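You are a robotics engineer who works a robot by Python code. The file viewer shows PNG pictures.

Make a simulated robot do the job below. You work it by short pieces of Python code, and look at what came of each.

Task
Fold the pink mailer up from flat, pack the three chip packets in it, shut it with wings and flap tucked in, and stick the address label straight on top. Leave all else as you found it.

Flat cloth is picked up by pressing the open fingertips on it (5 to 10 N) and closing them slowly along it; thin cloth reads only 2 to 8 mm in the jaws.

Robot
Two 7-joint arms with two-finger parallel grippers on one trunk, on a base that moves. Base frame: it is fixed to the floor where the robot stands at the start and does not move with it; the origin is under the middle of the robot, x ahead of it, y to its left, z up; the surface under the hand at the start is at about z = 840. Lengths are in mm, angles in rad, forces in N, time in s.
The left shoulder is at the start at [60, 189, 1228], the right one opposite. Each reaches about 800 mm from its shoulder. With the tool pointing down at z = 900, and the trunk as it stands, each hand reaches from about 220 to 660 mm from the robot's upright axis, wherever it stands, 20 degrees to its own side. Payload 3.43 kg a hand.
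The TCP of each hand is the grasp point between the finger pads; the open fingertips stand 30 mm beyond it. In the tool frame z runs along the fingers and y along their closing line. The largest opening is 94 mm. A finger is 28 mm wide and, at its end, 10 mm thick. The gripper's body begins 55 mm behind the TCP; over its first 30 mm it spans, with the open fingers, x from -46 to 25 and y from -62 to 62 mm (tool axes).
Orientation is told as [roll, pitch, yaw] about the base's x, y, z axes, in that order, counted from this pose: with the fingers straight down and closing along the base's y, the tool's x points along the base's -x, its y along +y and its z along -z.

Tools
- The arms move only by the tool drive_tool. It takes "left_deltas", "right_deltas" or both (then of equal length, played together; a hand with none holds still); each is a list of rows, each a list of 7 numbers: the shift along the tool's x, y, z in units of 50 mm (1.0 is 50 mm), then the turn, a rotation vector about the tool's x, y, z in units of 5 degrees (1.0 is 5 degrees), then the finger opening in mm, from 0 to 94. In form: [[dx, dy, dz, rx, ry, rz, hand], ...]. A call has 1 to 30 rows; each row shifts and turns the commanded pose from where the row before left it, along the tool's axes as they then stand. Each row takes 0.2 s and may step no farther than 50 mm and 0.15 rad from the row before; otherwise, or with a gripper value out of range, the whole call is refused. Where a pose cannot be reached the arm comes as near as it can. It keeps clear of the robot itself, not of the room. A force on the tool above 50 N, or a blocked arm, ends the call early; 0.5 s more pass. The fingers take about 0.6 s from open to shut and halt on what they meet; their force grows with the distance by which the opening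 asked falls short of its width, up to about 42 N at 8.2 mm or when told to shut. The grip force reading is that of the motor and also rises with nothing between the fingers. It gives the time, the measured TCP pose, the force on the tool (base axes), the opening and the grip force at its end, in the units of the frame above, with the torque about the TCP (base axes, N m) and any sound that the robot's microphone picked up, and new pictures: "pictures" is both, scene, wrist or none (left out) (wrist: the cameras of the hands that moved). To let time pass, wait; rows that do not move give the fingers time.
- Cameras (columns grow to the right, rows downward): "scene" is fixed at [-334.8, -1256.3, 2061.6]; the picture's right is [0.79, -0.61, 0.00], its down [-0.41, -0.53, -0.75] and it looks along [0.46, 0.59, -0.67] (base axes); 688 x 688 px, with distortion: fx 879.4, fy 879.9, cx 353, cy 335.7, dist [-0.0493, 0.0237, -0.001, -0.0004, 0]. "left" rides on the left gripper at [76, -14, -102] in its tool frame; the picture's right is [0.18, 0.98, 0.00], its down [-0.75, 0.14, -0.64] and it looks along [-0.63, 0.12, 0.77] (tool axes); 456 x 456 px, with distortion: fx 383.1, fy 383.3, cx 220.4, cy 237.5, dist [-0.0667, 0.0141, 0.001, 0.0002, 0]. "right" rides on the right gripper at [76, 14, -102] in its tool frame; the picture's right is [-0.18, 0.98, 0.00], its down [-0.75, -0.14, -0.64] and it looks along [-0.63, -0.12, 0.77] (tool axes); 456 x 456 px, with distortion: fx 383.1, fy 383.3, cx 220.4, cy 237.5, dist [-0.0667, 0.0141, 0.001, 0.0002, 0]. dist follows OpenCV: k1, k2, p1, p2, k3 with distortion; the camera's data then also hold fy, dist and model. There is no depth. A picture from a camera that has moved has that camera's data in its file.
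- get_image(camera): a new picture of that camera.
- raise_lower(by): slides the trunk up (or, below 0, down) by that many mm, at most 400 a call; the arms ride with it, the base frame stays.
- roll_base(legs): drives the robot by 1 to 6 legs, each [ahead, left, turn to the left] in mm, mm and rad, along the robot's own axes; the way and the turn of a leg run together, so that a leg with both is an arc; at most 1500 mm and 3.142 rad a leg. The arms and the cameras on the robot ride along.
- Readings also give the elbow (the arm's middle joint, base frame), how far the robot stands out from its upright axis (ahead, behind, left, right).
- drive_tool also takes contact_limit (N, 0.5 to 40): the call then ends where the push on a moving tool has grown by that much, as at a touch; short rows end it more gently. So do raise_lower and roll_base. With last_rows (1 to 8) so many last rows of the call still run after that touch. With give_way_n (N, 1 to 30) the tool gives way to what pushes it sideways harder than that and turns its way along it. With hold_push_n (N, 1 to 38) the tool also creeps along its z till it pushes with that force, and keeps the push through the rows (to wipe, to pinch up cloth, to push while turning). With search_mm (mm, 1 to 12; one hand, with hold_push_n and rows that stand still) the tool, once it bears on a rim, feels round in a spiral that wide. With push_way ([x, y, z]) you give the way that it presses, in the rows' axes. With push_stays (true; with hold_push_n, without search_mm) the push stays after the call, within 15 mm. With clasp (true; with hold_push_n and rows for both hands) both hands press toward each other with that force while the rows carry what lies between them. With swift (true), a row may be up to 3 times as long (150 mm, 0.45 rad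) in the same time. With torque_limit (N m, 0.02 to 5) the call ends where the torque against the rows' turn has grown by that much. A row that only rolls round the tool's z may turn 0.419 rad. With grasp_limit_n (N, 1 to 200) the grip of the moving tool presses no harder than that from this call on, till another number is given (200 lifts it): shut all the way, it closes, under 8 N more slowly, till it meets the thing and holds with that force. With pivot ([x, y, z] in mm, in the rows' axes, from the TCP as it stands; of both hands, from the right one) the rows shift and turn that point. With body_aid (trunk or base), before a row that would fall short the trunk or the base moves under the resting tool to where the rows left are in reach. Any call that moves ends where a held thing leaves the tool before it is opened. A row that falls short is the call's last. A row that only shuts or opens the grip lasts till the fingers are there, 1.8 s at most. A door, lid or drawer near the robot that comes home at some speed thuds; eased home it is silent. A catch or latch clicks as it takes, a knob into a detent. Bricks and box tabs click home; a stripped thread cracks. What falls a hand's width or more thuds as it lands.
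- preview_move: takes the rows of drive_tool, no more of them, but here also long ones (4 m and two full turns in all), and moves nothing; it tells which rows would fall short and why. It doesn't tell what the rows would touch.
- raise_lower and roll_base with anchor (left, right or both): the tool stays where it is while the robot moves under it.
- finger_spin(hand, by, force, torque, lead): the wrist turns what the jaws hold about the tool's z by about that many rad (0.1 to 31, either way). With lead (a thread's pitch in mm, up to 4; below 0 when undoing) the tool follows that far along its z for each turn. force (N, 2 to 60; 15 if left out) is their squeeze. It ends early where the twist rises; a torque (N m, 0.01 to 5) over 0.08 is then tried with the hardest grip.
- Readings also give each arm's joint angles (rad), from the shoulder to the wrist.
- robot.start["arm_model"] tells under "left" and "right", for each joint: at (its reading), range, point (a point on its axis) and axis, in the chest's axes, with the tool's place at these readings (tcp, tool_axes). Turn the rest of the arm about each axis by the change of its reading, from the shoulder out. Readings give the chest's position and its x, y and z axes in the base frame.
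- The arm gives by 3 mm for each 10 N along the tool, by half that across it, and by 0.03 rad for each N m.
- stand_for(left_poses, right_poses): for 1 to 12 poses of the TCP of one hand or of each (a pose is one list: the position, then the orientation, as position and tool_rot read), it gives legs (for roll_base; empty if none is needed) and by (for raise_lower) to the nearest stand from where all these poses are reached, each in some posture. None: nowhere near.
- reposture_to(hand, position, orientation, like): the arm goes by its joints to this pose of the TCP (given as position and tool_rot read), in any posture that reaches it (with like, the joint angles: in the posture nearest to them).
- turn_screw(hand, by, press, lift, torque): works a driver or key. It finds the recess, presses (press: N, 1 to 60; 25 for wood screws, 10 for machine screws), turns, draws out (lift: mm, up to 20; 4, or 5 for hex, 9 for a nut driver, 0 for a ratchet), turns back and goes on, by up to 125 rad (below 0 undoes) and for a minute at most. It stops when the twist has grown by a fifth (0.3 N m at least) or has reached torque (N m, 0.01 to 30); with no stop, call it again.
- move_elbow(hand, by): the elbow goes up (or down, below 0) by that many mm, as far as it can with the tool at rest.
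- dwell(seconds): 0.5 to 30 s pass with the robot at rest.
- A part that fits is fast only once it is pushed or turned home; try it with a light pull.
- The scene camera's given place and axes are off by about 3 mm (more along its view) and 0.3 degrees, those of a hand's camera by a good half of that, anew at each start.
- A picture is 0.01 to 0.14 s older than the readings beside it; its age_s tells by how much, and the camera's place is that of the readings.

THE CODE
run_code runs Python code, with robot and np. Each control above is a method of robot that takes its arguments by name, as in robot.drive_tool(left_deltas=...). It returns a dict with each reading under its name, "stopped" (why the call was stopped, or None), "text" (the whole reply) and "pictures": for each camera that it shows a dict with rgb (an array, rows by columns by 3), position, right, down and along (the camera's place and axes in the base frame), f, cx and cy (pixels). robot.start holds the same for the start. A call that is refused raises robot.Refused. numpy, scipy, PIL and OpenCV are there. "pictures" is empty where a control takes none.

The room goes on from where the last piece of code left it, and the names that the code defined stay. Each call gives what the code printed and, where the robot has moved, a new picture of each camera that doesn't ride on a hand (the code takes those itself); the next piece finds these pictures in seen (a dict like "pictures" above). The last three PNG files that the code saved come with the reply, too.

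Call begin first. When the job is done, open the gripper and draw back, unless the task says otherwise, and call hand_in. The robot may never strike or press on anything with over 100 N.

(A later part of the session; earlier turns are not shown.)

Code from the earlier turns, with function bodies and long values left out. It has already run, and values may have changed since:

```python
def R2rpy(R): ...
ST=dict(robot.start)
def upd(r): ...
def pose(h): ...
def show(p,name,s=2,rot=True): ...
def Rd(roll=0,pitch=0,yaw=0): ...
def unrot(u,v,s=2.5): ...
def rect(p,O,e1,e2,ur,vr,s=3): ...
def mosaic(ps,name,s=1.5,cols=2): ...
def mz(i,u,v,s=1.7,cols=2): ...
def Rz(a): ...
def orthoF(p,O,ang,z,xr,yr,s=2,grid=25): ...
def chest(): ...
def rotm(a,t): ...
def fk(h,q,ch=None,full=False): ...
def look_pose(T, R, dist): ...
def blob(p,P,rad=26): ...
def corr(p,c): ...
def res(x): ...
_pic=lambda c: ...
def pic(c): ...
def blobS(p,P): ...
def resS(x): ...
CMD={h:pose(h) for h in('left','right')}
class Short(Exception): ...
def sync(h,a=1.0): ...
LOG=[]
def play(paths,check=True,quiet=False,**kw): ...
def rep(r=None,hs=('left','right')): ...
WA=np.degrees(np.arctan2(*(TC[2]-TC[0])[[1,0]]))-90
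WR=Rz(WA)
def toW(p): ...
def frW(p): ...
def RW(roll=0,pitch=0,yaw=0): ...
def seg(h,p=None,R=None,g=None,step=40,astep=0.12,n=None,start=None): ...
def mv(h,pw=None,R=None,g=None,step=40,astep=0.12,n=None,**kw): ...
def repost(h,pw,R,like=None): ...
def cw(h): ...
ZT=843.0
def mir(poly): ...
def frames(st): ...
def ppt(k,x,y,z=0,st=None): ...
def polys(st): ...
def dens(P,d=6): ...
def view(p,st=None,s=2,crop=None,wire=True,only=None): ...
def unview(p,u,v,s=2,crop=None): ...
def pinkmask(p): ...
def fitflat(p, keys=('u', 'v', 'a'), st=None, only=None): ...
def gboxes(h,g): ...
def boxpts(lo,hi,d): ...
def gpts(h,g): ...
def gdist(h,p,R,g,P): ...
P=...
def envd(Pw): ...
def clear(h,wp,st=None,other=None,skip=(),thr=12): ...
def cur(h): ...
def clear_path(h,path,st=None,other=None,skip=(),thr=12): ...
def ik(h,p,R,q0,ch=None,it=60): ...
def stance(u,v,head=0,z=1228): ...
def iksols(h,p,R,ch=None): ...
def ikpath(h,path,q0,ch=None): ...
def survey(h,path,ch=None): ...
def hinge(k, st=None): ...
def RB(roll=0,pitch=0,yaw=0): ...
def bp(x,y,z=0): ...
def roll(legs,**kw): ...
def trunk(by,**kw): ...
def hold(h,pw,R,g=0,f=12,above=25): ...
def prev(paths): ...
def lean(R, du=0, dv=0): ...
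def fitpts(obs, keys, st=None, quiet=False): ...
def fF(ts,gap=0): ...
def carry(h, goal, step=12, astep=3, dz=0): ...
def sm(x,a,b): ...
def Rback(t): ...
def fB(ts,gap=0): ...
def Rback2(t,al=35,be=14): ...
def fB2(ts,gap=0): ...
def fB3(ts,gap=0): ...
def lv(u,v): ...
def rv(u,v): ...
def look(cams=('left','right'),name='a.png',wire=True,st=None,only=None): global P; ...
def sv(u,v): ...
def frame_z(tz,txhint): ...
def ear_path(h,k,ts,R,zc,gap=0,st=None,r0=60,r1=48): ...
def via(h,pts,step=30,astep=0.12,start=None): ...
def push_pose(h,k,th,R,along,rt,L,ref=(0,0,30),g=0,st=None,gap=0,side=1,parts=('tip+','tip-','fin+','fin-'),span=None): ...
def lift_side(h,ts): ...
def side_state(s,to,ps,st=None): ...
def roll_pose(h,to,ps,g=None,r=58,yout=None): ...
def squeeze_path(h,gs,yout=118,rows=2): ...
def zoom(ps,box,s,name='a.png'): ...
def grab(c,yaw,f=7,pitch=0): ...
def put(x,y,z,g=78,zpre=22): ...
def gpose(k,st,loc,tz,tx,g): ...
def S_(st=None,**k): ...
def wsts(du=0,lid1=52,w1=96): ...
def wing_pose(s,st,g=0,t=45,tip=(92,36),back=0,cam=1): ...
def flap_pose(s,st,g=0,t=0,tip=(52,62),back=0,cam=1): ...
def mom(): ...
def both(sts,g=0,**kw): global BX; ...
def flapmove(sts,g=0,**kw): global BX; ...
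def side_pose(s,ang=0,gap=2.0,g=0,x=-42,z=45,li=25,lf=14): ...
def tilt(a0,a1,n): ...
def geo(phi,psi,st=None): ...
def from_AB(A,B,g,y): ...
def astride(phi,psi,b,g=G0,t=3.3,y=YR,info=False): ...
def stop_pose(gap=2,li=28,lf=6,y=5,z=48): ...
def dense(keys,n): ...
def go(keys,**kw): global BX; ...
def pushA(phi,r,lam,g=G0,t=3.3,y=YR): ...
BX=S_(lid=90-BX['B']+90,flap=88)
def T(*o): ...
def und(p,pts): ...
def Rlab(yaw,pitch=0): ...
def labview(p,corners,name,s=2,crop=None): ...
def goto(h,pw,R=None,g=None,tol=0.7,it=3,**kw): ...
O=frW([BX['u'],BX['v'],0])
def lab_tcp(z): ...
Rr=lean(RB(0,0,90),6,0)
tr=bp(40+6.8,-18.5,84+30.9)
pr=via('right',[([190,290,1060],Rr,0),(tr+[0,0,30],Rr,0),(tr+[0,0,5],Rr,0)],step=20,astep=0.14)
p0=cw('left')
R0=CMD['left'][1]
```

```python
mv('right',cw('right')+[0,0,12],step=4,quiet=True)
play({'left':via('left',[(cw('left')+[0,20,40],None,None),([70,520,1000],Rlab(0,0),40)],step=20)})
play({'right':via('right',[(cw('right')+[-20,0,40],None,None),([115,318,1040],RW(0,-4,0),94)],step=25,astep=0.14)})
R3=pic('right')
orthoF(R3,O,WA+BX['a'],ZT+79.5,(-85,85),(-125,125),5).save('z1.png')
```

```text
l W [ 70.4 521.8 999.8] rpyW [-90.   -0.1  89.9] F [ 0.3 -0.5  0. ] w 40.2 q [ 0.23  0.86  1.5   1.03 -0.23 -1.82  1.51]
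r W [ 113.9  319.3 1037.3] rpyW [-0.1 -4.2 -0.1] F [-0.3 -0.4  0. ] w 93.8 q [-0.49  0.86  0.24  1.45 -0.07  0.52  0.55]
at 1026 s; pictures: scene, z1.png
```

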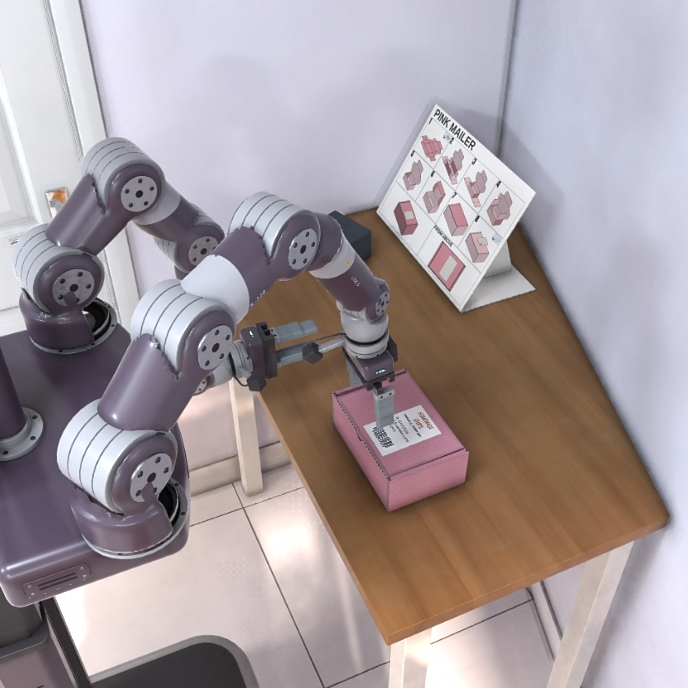

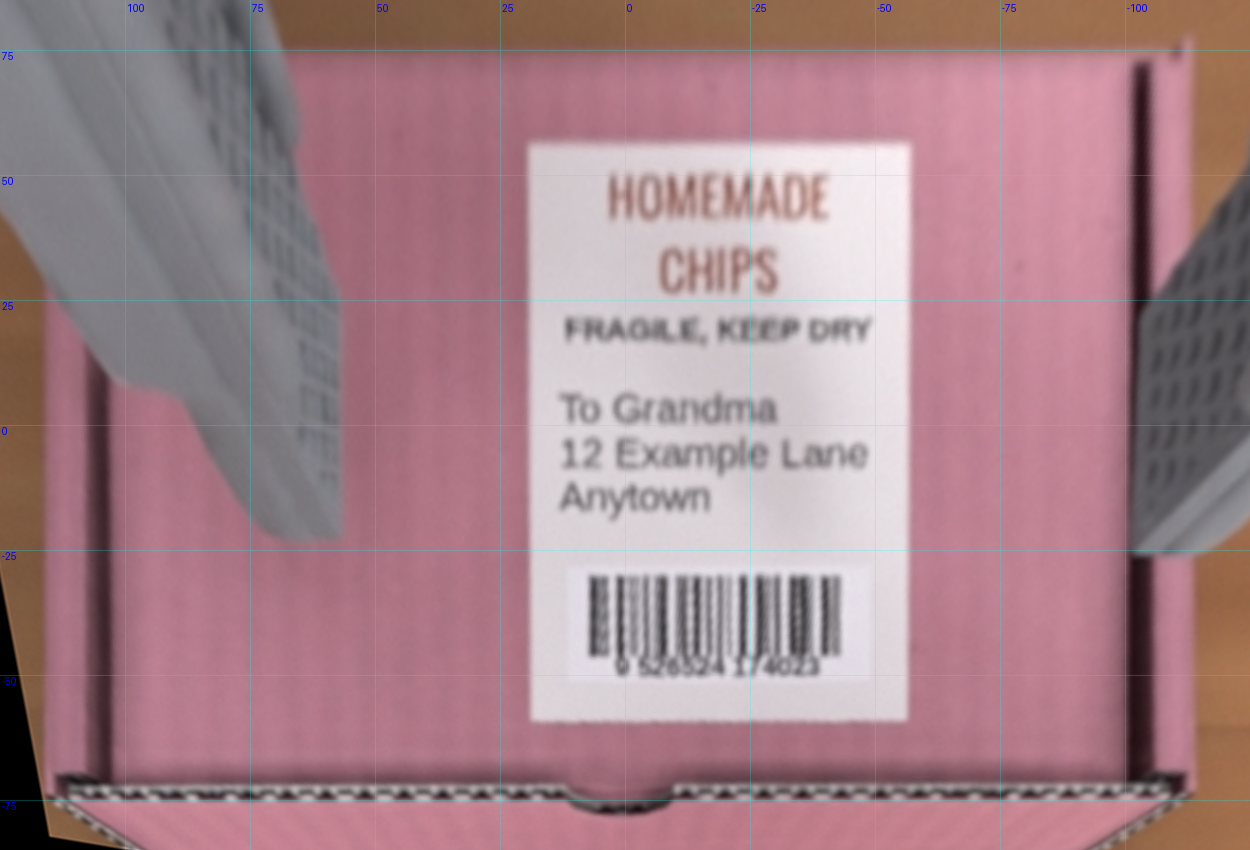

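```python
Rp_=RB(0,0,0)
def tipz(): return round(toW(pose('right')[0])[2]-30-ZT,1)
play({'right':via('right',[(bp(-1,-18.8,150),Rp_,0),(bp(-1,-18.8,118),Rp_,0)],step=20)},quiet=True)
goto('right',bp(-1,-18.8,114),Rp_,0,step=3)
r=mv('right',cw('right')+[0,0,-10],step=0.7,contact_limit=8); print('tip',tipz())
r=upd(robot.dwell(seconds=1)); rep(r,('right',))
zoom([pic('scene')],(320,360,480,520),6,'z.png')
```

```text
r W [175.9 313.7 957.5] rpyW [0.1 0.1 0.8] F [ 0.7 -1.4  0.6] w 0.0 q [-0.41  1.3   0.11  0.99  0.    0.74  0.4 ]
r W [175.4 314.4 953.2] rpyW [-0.3  0.1  0.6] F [0.6 0.2 0.5] w 0.0 q [-0.41  1.31  0.11  0.98 -0.    0.74  0.4 ]
  > stopped in row 13 (right hand): the force on the tool changed by as much as was asked; the commanded pose now lies on the row's line, as far along as the tool got
tip 80.2
r W [174.5 313.7 953.5] rpyW [-0.3  0.1  0.6] F [ 0.1  0.8 -0.9] w 0.0 q [-0.41  1.31  0.11  0.99 -0.    0.73  0.4 ]
at 1033 s; pictures: scene, z.png
```

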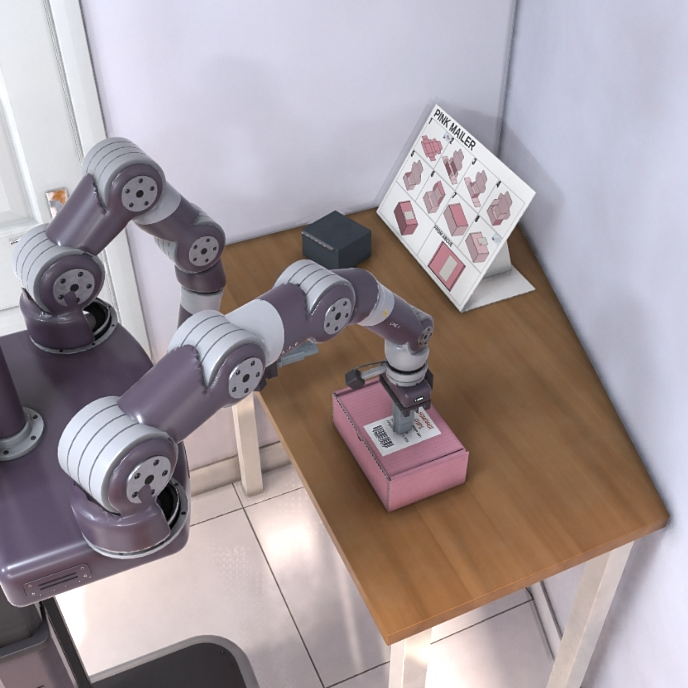

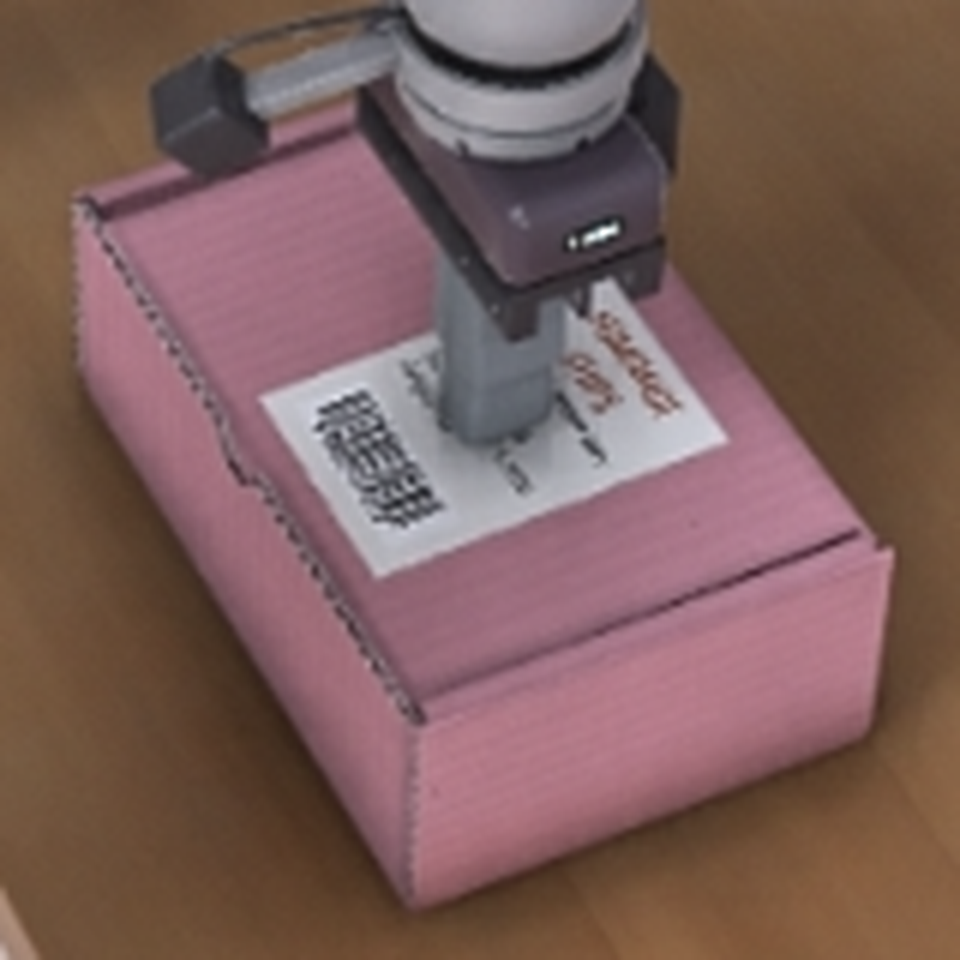

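```python
r=mv('right',n=10,hold_push_n=10); print('tip',tipz())
for x,y in ((36,-18.8),(38,4),(38,-42),(-1,4),(-1,-42),(-40,-42),(-40,4),(-40,-18.8)):
    mv('right',cw('right')+[0,0,9],step=5,quiet=True)
    mv('right',bp(x,y,116),Rp_,step=20,quiet=True)
    r=mv('right',bp(x,y,104),step=1.2,contact_limit=3,quiet=True)
    r=mv('right',n=8,hold_push_n=9,quiet=True)
    print((x,y),'tip',tipz(),(WR.T@np.array(ST['right_force'])).round(1),[l for t in LOG[-4:] for l in t.split('\n') if 'heard' in l])
mv('right',cw('right')+[0,0,15],step=5,quiet=True)
play({'right':via('right',[([115,318,1040],RW(0,-4,0),94)],step=25)})
R4=pic('right')
orthoF(R4,O,WA+BX['a'],ZT+79.5,(-85,85),(-125,125),5).save('z1.png')
zoom([pic('scene')],(320,360,480,520),6,'z.png')
```

```text
r W [174.5 313.7 953.1] rpyW [-0.2 -0.2  0.6] F [-3.1 -2.1  9.5] w 0.0 q [-0.41  1.31  0.11  0.98 -0.01  0.73  0.41]
tip 80.1
(36, -18.8) tip 80.6 [-3.  -1.6  9. ] []
Traceback (most recent call last):
  File "code168", line 4, in <module>
    mv('right',bp(x,y,116),Rp_,step=20,quiet=True)
    ~~^^^^^^^^^^^^^^^^^^^^^^^^^^^^^^^^^^^^^^^^^^^^
  File "code16", line 10, in mv
    return play({h:seg(h,None if pw is None else frW(pw),R,g,step,astep,n)},**kw)
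  File "code15", line 33, in play
    if 'every row is in reach' not in pv['text'] or 'short' in pv['text']: raise Short(pv['text'])
                                                                           ^^^^^^^^^^^^^^^^^^^^^^^
Short: right hand would fall short: row 2 (row 2: joint 6 at its end (1 is at the shoulder); short by 12.0 mm and 0.0 rad; no clear posture reaches the last pose from here; it does with the base 100.0 mm ahead and 0.0 to the left; it does with the tool turned by [0.14, -0.227, 0.0] rad about the base axes; with body_aid the robot looks for a place from which the rows are in reach)
at 1041 s; pictures: scene
```

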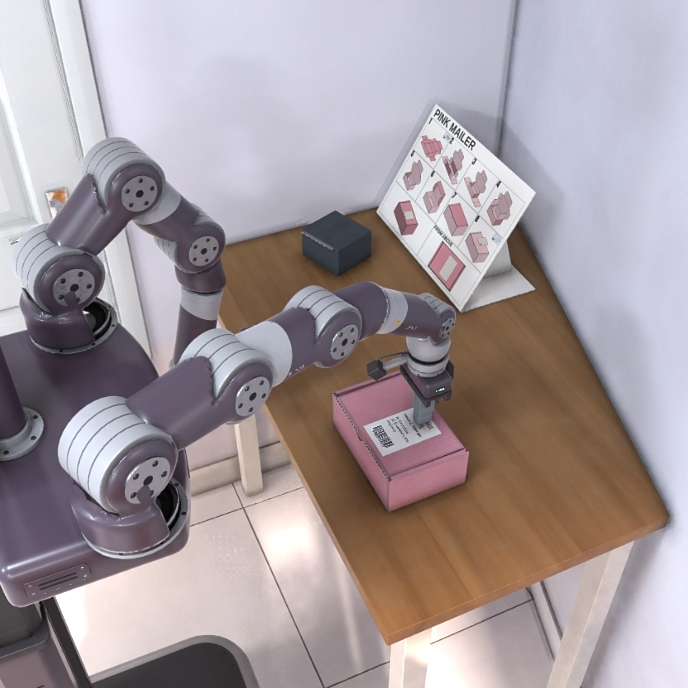

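```python
mv('right',bp(-20,-40,150),Rp_,step=20,quiet=True)
roll([[45,30,0]])
for x,y in ((38,4),(38,-42),(-1,-42),(-1,4),(-40,4),(-40,-42),(-40,-18.8)):
    mv('right',bp(x,y,121),Rp_,step=20,quiet=True)
    mv('right',bp(x,y,115),Rp_,step=4,quiet=True)
    r=mv('right',bp(x,y,104),step=1.2,contact_limit=3,quiet=True)
    r=mv('right',n=8,hold_push_n=9,quiet=True)
    print((x,y),'tip',tipz(),(WR.T@np.array(ST['right_force'])).round(1),[l for t in LOG[-4:] for l in t.split('\n') if 'heard' in l])
    mv('right',cw('right')+[0,0,11],step=5,quiet=True)
play({'right':via('right',[([115,318,1040],RW(0,-4,0),94)],step=25)})
R4=pic('right')
orthoF(R4,O,WA+BX['a'],ZT+79.5,(-85,85),(-125,125),5).save('z1.png')
zoom([pic('scene')],(320,360,480,520),6,'z.png')
```

```text
robot W [-320.04  322.35] head 0.2 None
(38, 4) tip 79.8 [-2.6  1.   9. ] []
(38, -42) tip 80.4 [-2.2 -0.   9.1] []
(-1, -42) tip 80.3 [-1.8 -1.8 10.1] []
(-1, 4) tip 79.2 [-0.7 -0.5  8.7] []
(-40, 4) tip 78.2 [-2.3  1.3  7.7] []
(-40, -42) tip 78.2 [-3.5  0.2  8.2] []
(-40, -18.8) tip 78.3 [-2.6 -0.2  7.9] []
r W [ 116.5  316.9 1038.2] rpyW [ 0.2 -3.4 -0. ] F [-0.1 -0.3  0.9] w 93.7 q [-0.47  0.68  0.4   1.61 -0.06  0.39  0.52]
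at 1089 s; pictures: scene, z1.png, z.png
```

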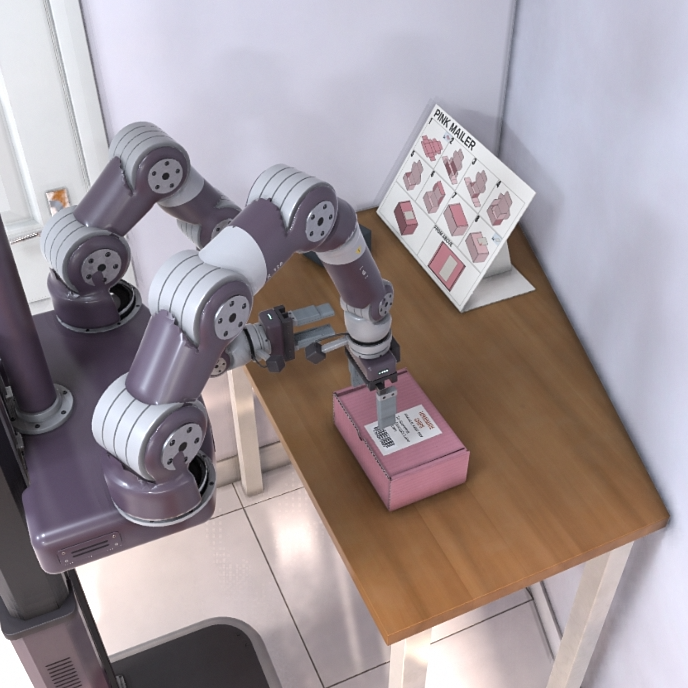

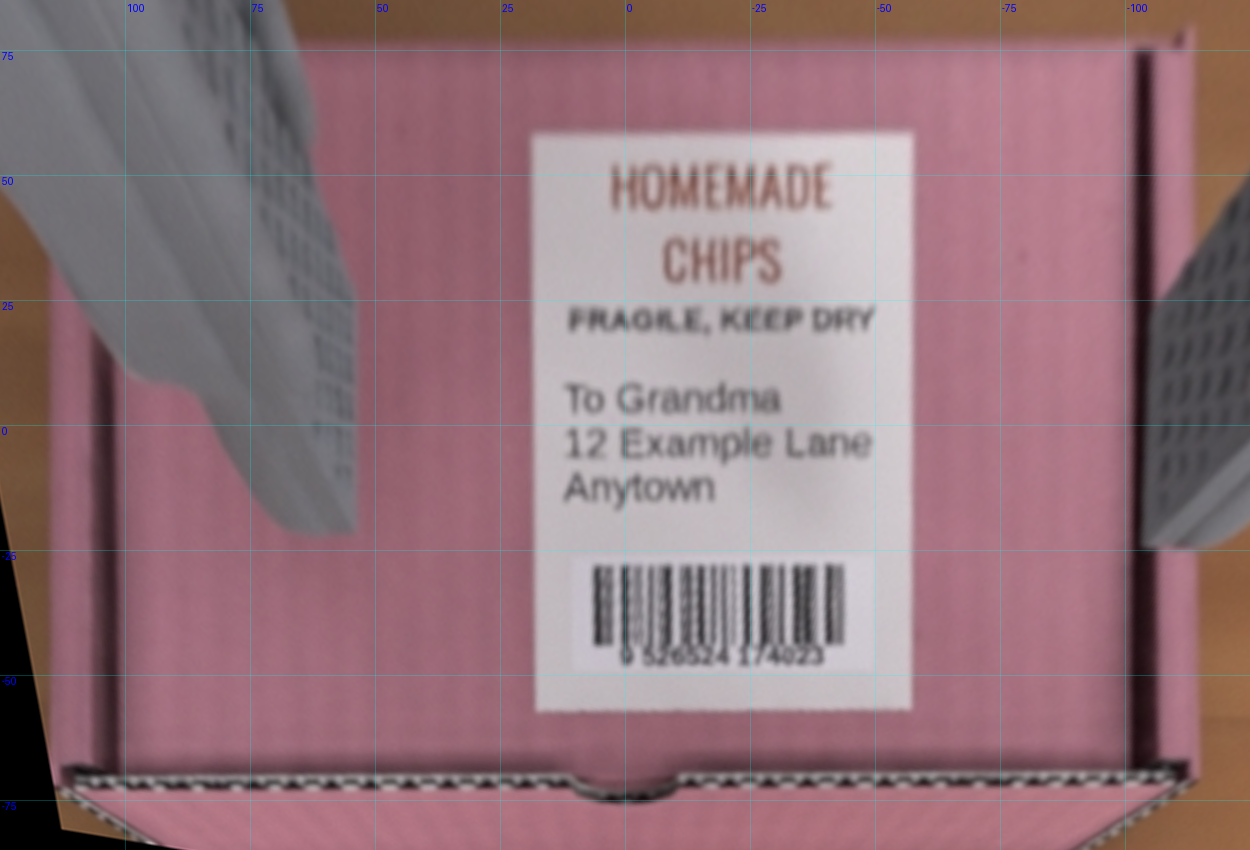

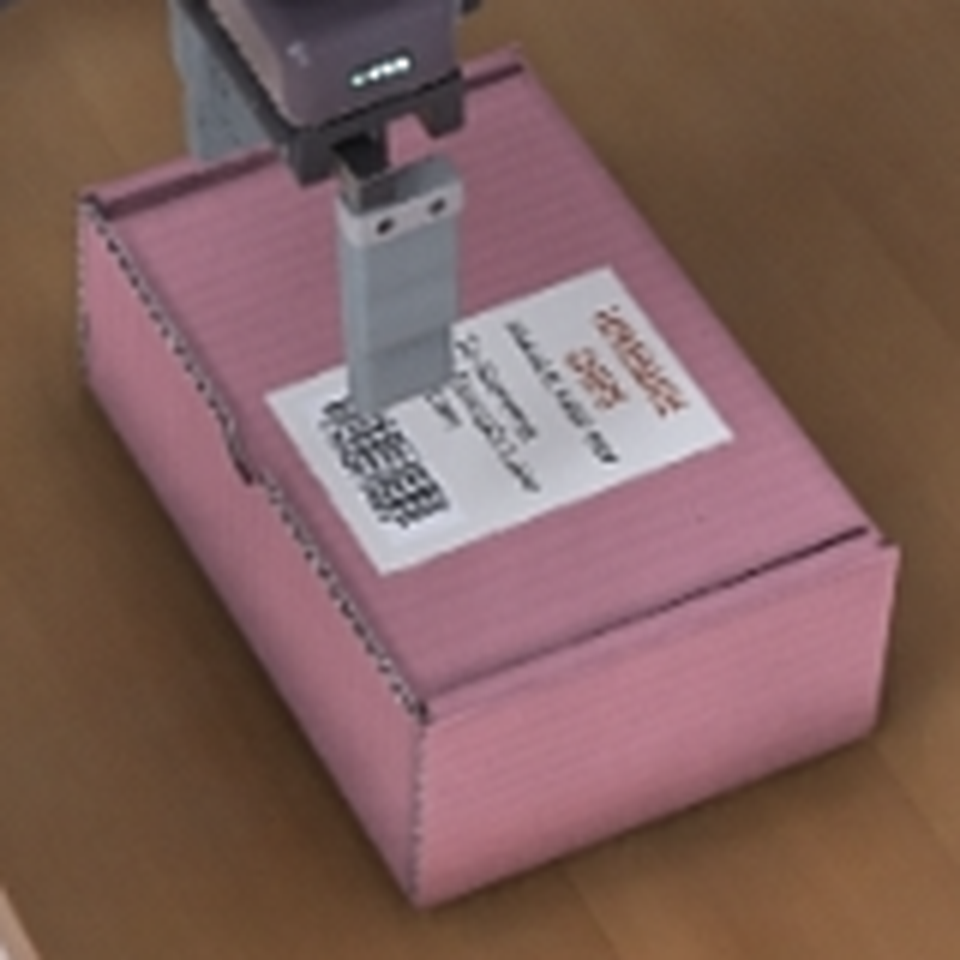

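```python
import inspect
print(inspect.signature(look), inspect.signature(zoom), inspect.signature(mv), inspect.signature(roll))
print(cw('right')); print(cw('left'))
look(['scene','right'],wire=False)
```

```text
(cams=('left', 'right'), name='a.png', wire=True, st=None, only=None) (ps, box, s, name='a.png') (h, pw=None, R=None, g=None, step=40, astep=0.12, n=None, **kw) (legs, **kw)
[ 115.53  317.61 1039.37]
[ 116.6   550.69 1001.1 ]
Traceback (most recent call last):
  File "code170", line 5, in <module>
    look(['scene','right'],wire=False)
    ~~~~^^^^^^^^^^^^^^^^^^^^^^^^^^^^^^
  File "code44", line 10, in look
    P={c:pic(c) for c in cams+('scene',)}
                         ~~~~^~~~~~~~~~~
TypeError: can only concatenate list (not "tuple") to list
at 1089 s; pictures: none, as the robot has not moved
```

```python
look(('right',),wire=False)
```

```text
at 1089 s; pictures: a.png, w_a.png
```

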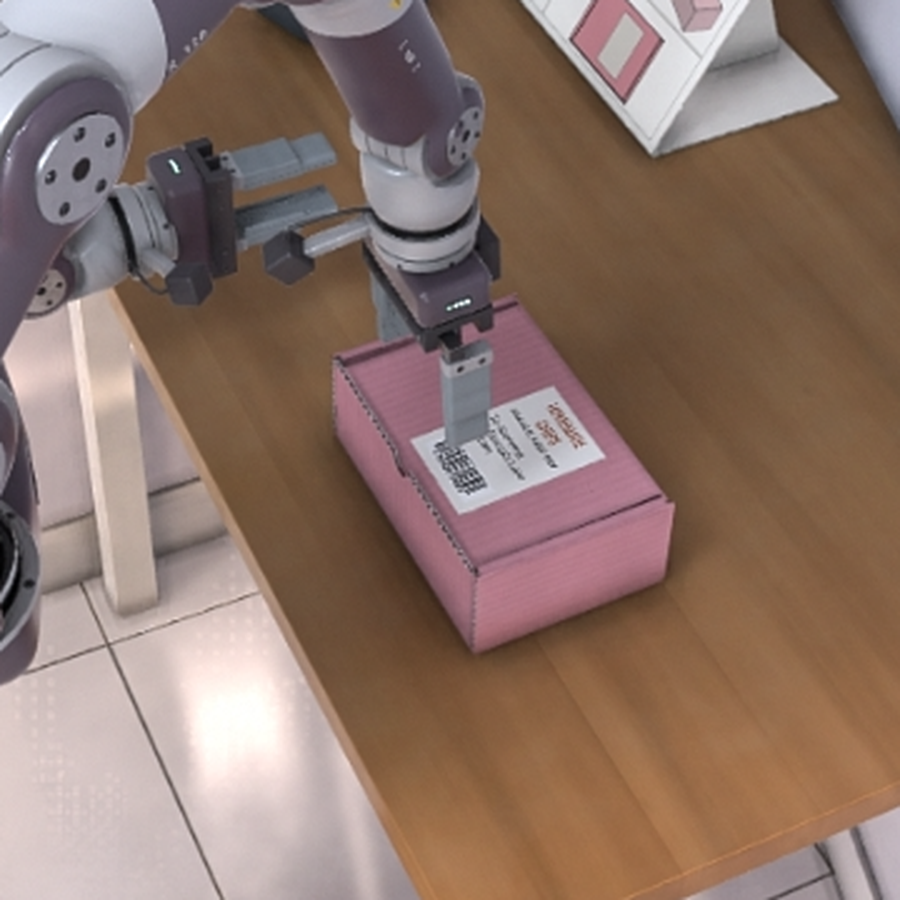

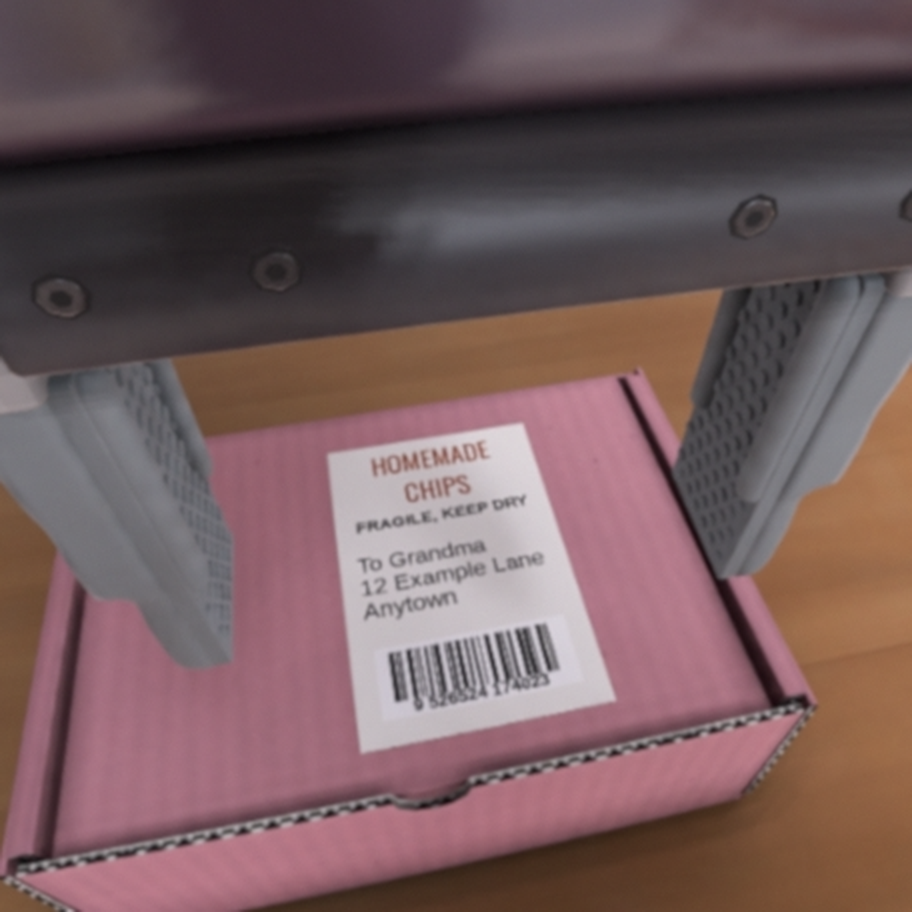

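```python
from PIL import Image
p=pic('scene')
a=np.array(p['rgb']).astype(np.uint8)
b=np.array(robot.start['pictures']['scene']['rgb']).astype(np.uint8)
Image.fromarray(np.hstack([b,a])).save('cmp.png')
```

```text
at 1089 s; pictures: cmp.png
```

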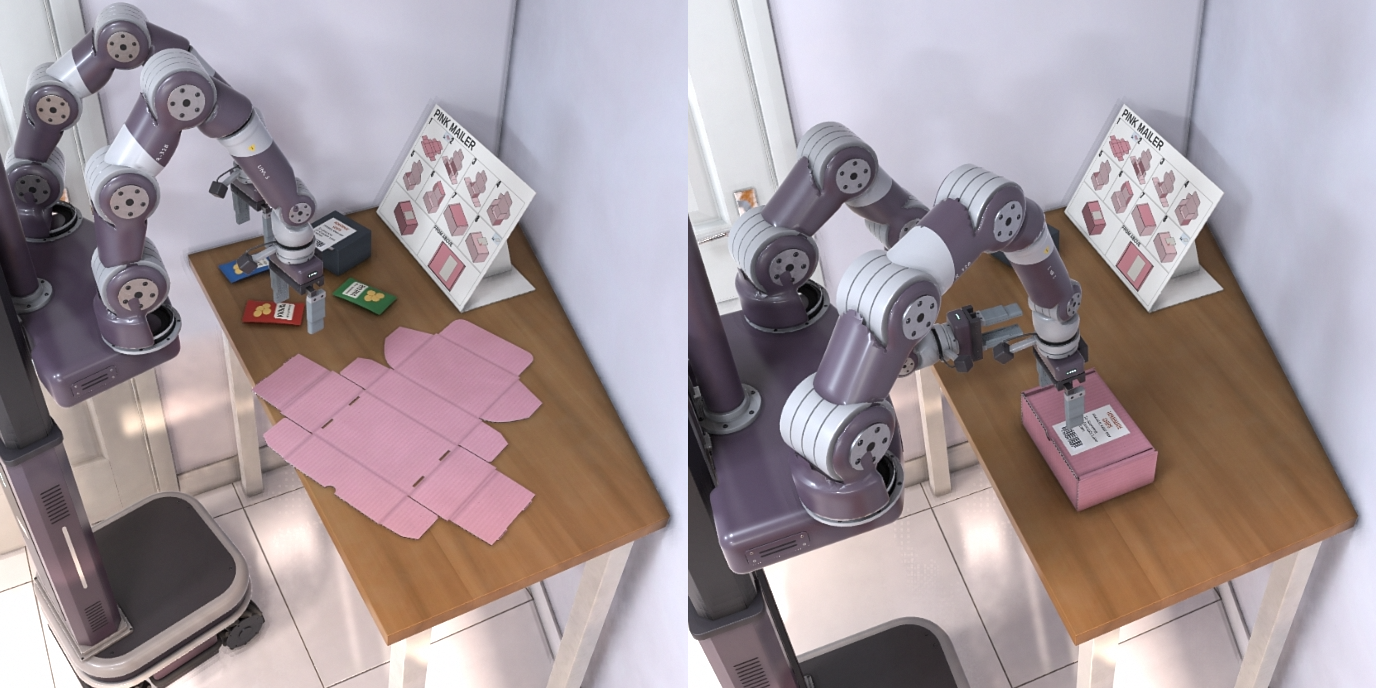

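```python
r=mv('left',g=94,n=4)
r=robot.raise_lower(by=60); upd(r); print(r['stopped'])
r=roll([[-200,0,0]],contact_limit=10)
print(cw('right'),cw('left'))
r=robot.dwell(seconds=10); upd(r); print(r['text'])
look(('left','right'),wire=False)
```

```text
l W [ 116.2  550.2 1000.1] rpyW [-89.9   0.1  89.9] F [ 0.1  0.3 -0.4] w 94.0 q [ 0.22  0.86  1.5   1.03 -0.23 -1.82  1.51]
None
robot W [-519.71  323.84] head 0.1 None
[ -81.65  318.95 1098.  ] [ -83.81  551.79 1059.8 ]
t: 1107.0
left_position: [178.5, -198.0, 1059.8]
left_tool_rot: [-1.568, 0.0, 1.336]
left_force: [-0.1, -0.5, 0.9]
left_mean force: [0.04, -0.01, -0.01]
left_moment: [0.0, -0.03, 0.01]
left_width: 94.0
left_grip_force: 0.0
left_joint angles: [0.22, 0.859, 1.501, 1.038, -0.223, -1.82, 1.513]
left_elbow: [15.4, -150.7, 1332.5]
right_position: [126.2, -424.8, 1098.0]
right_tool_rot: [-0.002, -0.065, -0.232]
right_force: [0.6, -0.3, 0.2]
right_mean force: [-0.03, 0.06, -0.01]
right_moment: [0.02, 0.04, -0.03]
right_width: 93.7
right_grip_force: 0.0
right_joint angles: [-0.469, 0.686, 0.394, 1.614, -0.082, 0.387, 0.541]
right_elbow: [-31.1, -454.2, 1532.8]
trunk travel left (down, up): [-937.0, 53.0]
robot x, y, heading: [-298.7, -317.8, -0.234]
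stands out: [479.0, 254.0, 290.0, 276.0]
chest position: [-295.1, -317.4, 1365.2]
chest axes: [[0.9721, -0.2344, -0.0017], [0.2344, 0.9721, -0.0008], [0.0018, 0.0004, 1.0]]
at 1107 s; pictures: scene, a.png, w_a.png
```

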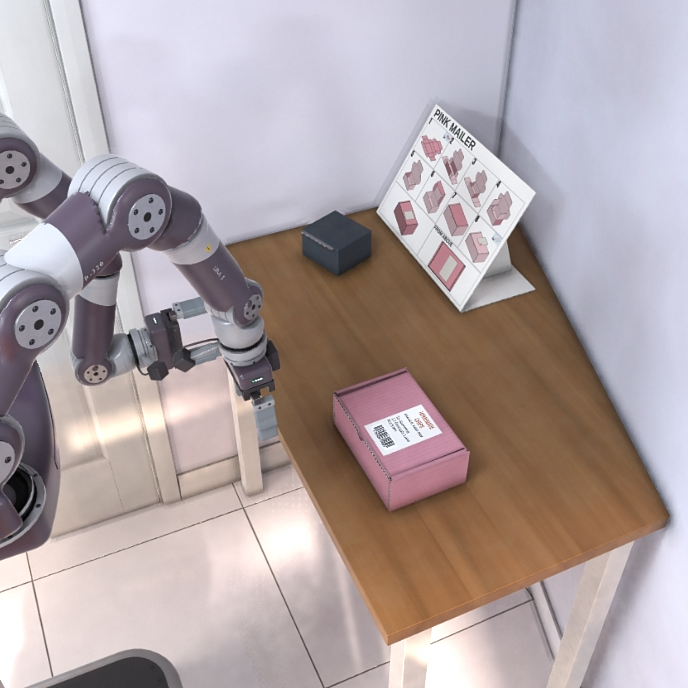

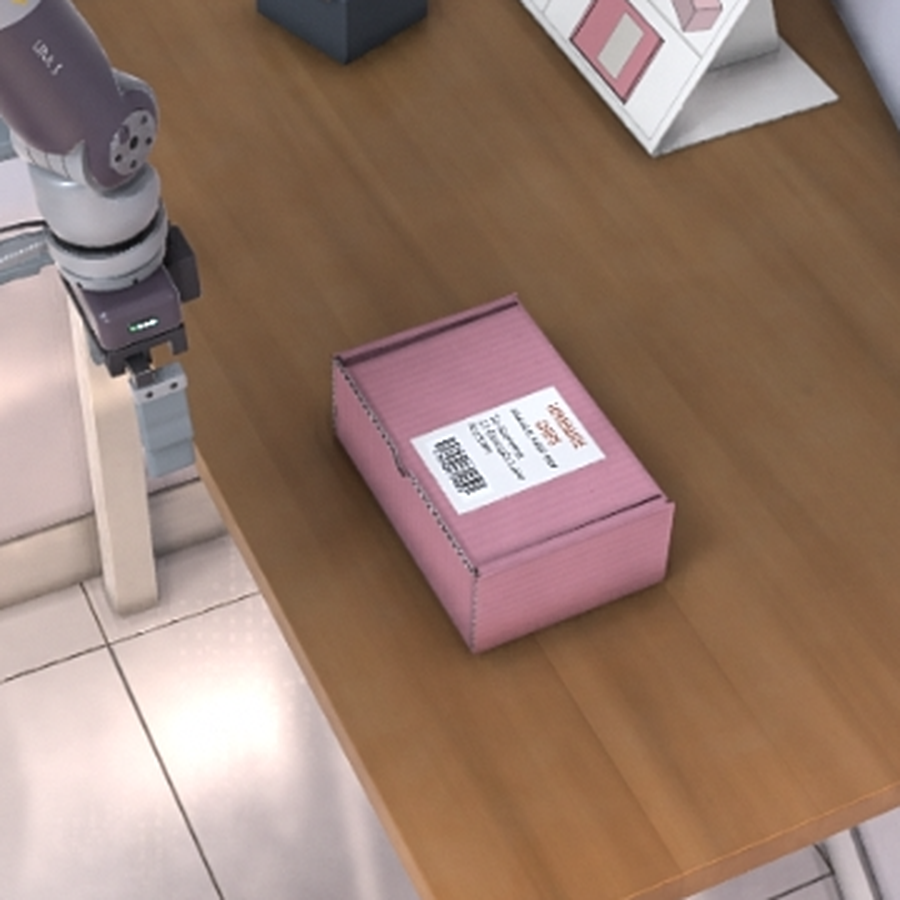

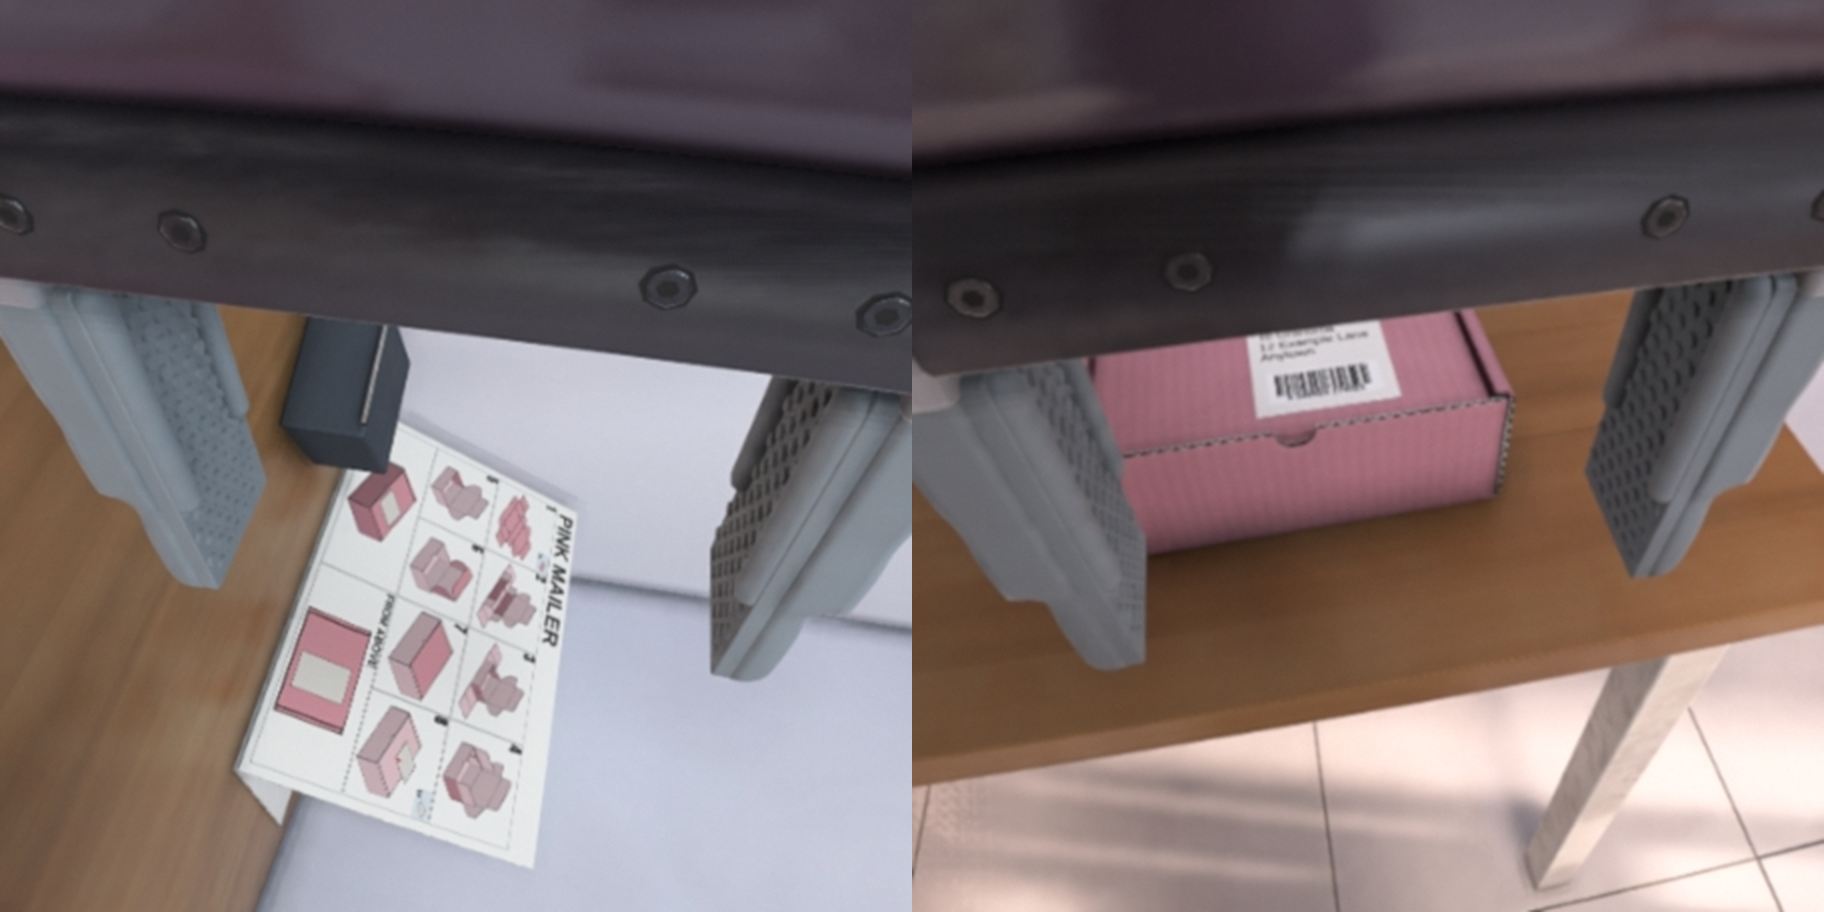

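Request:
hand_in()

```text
Handed in.
```

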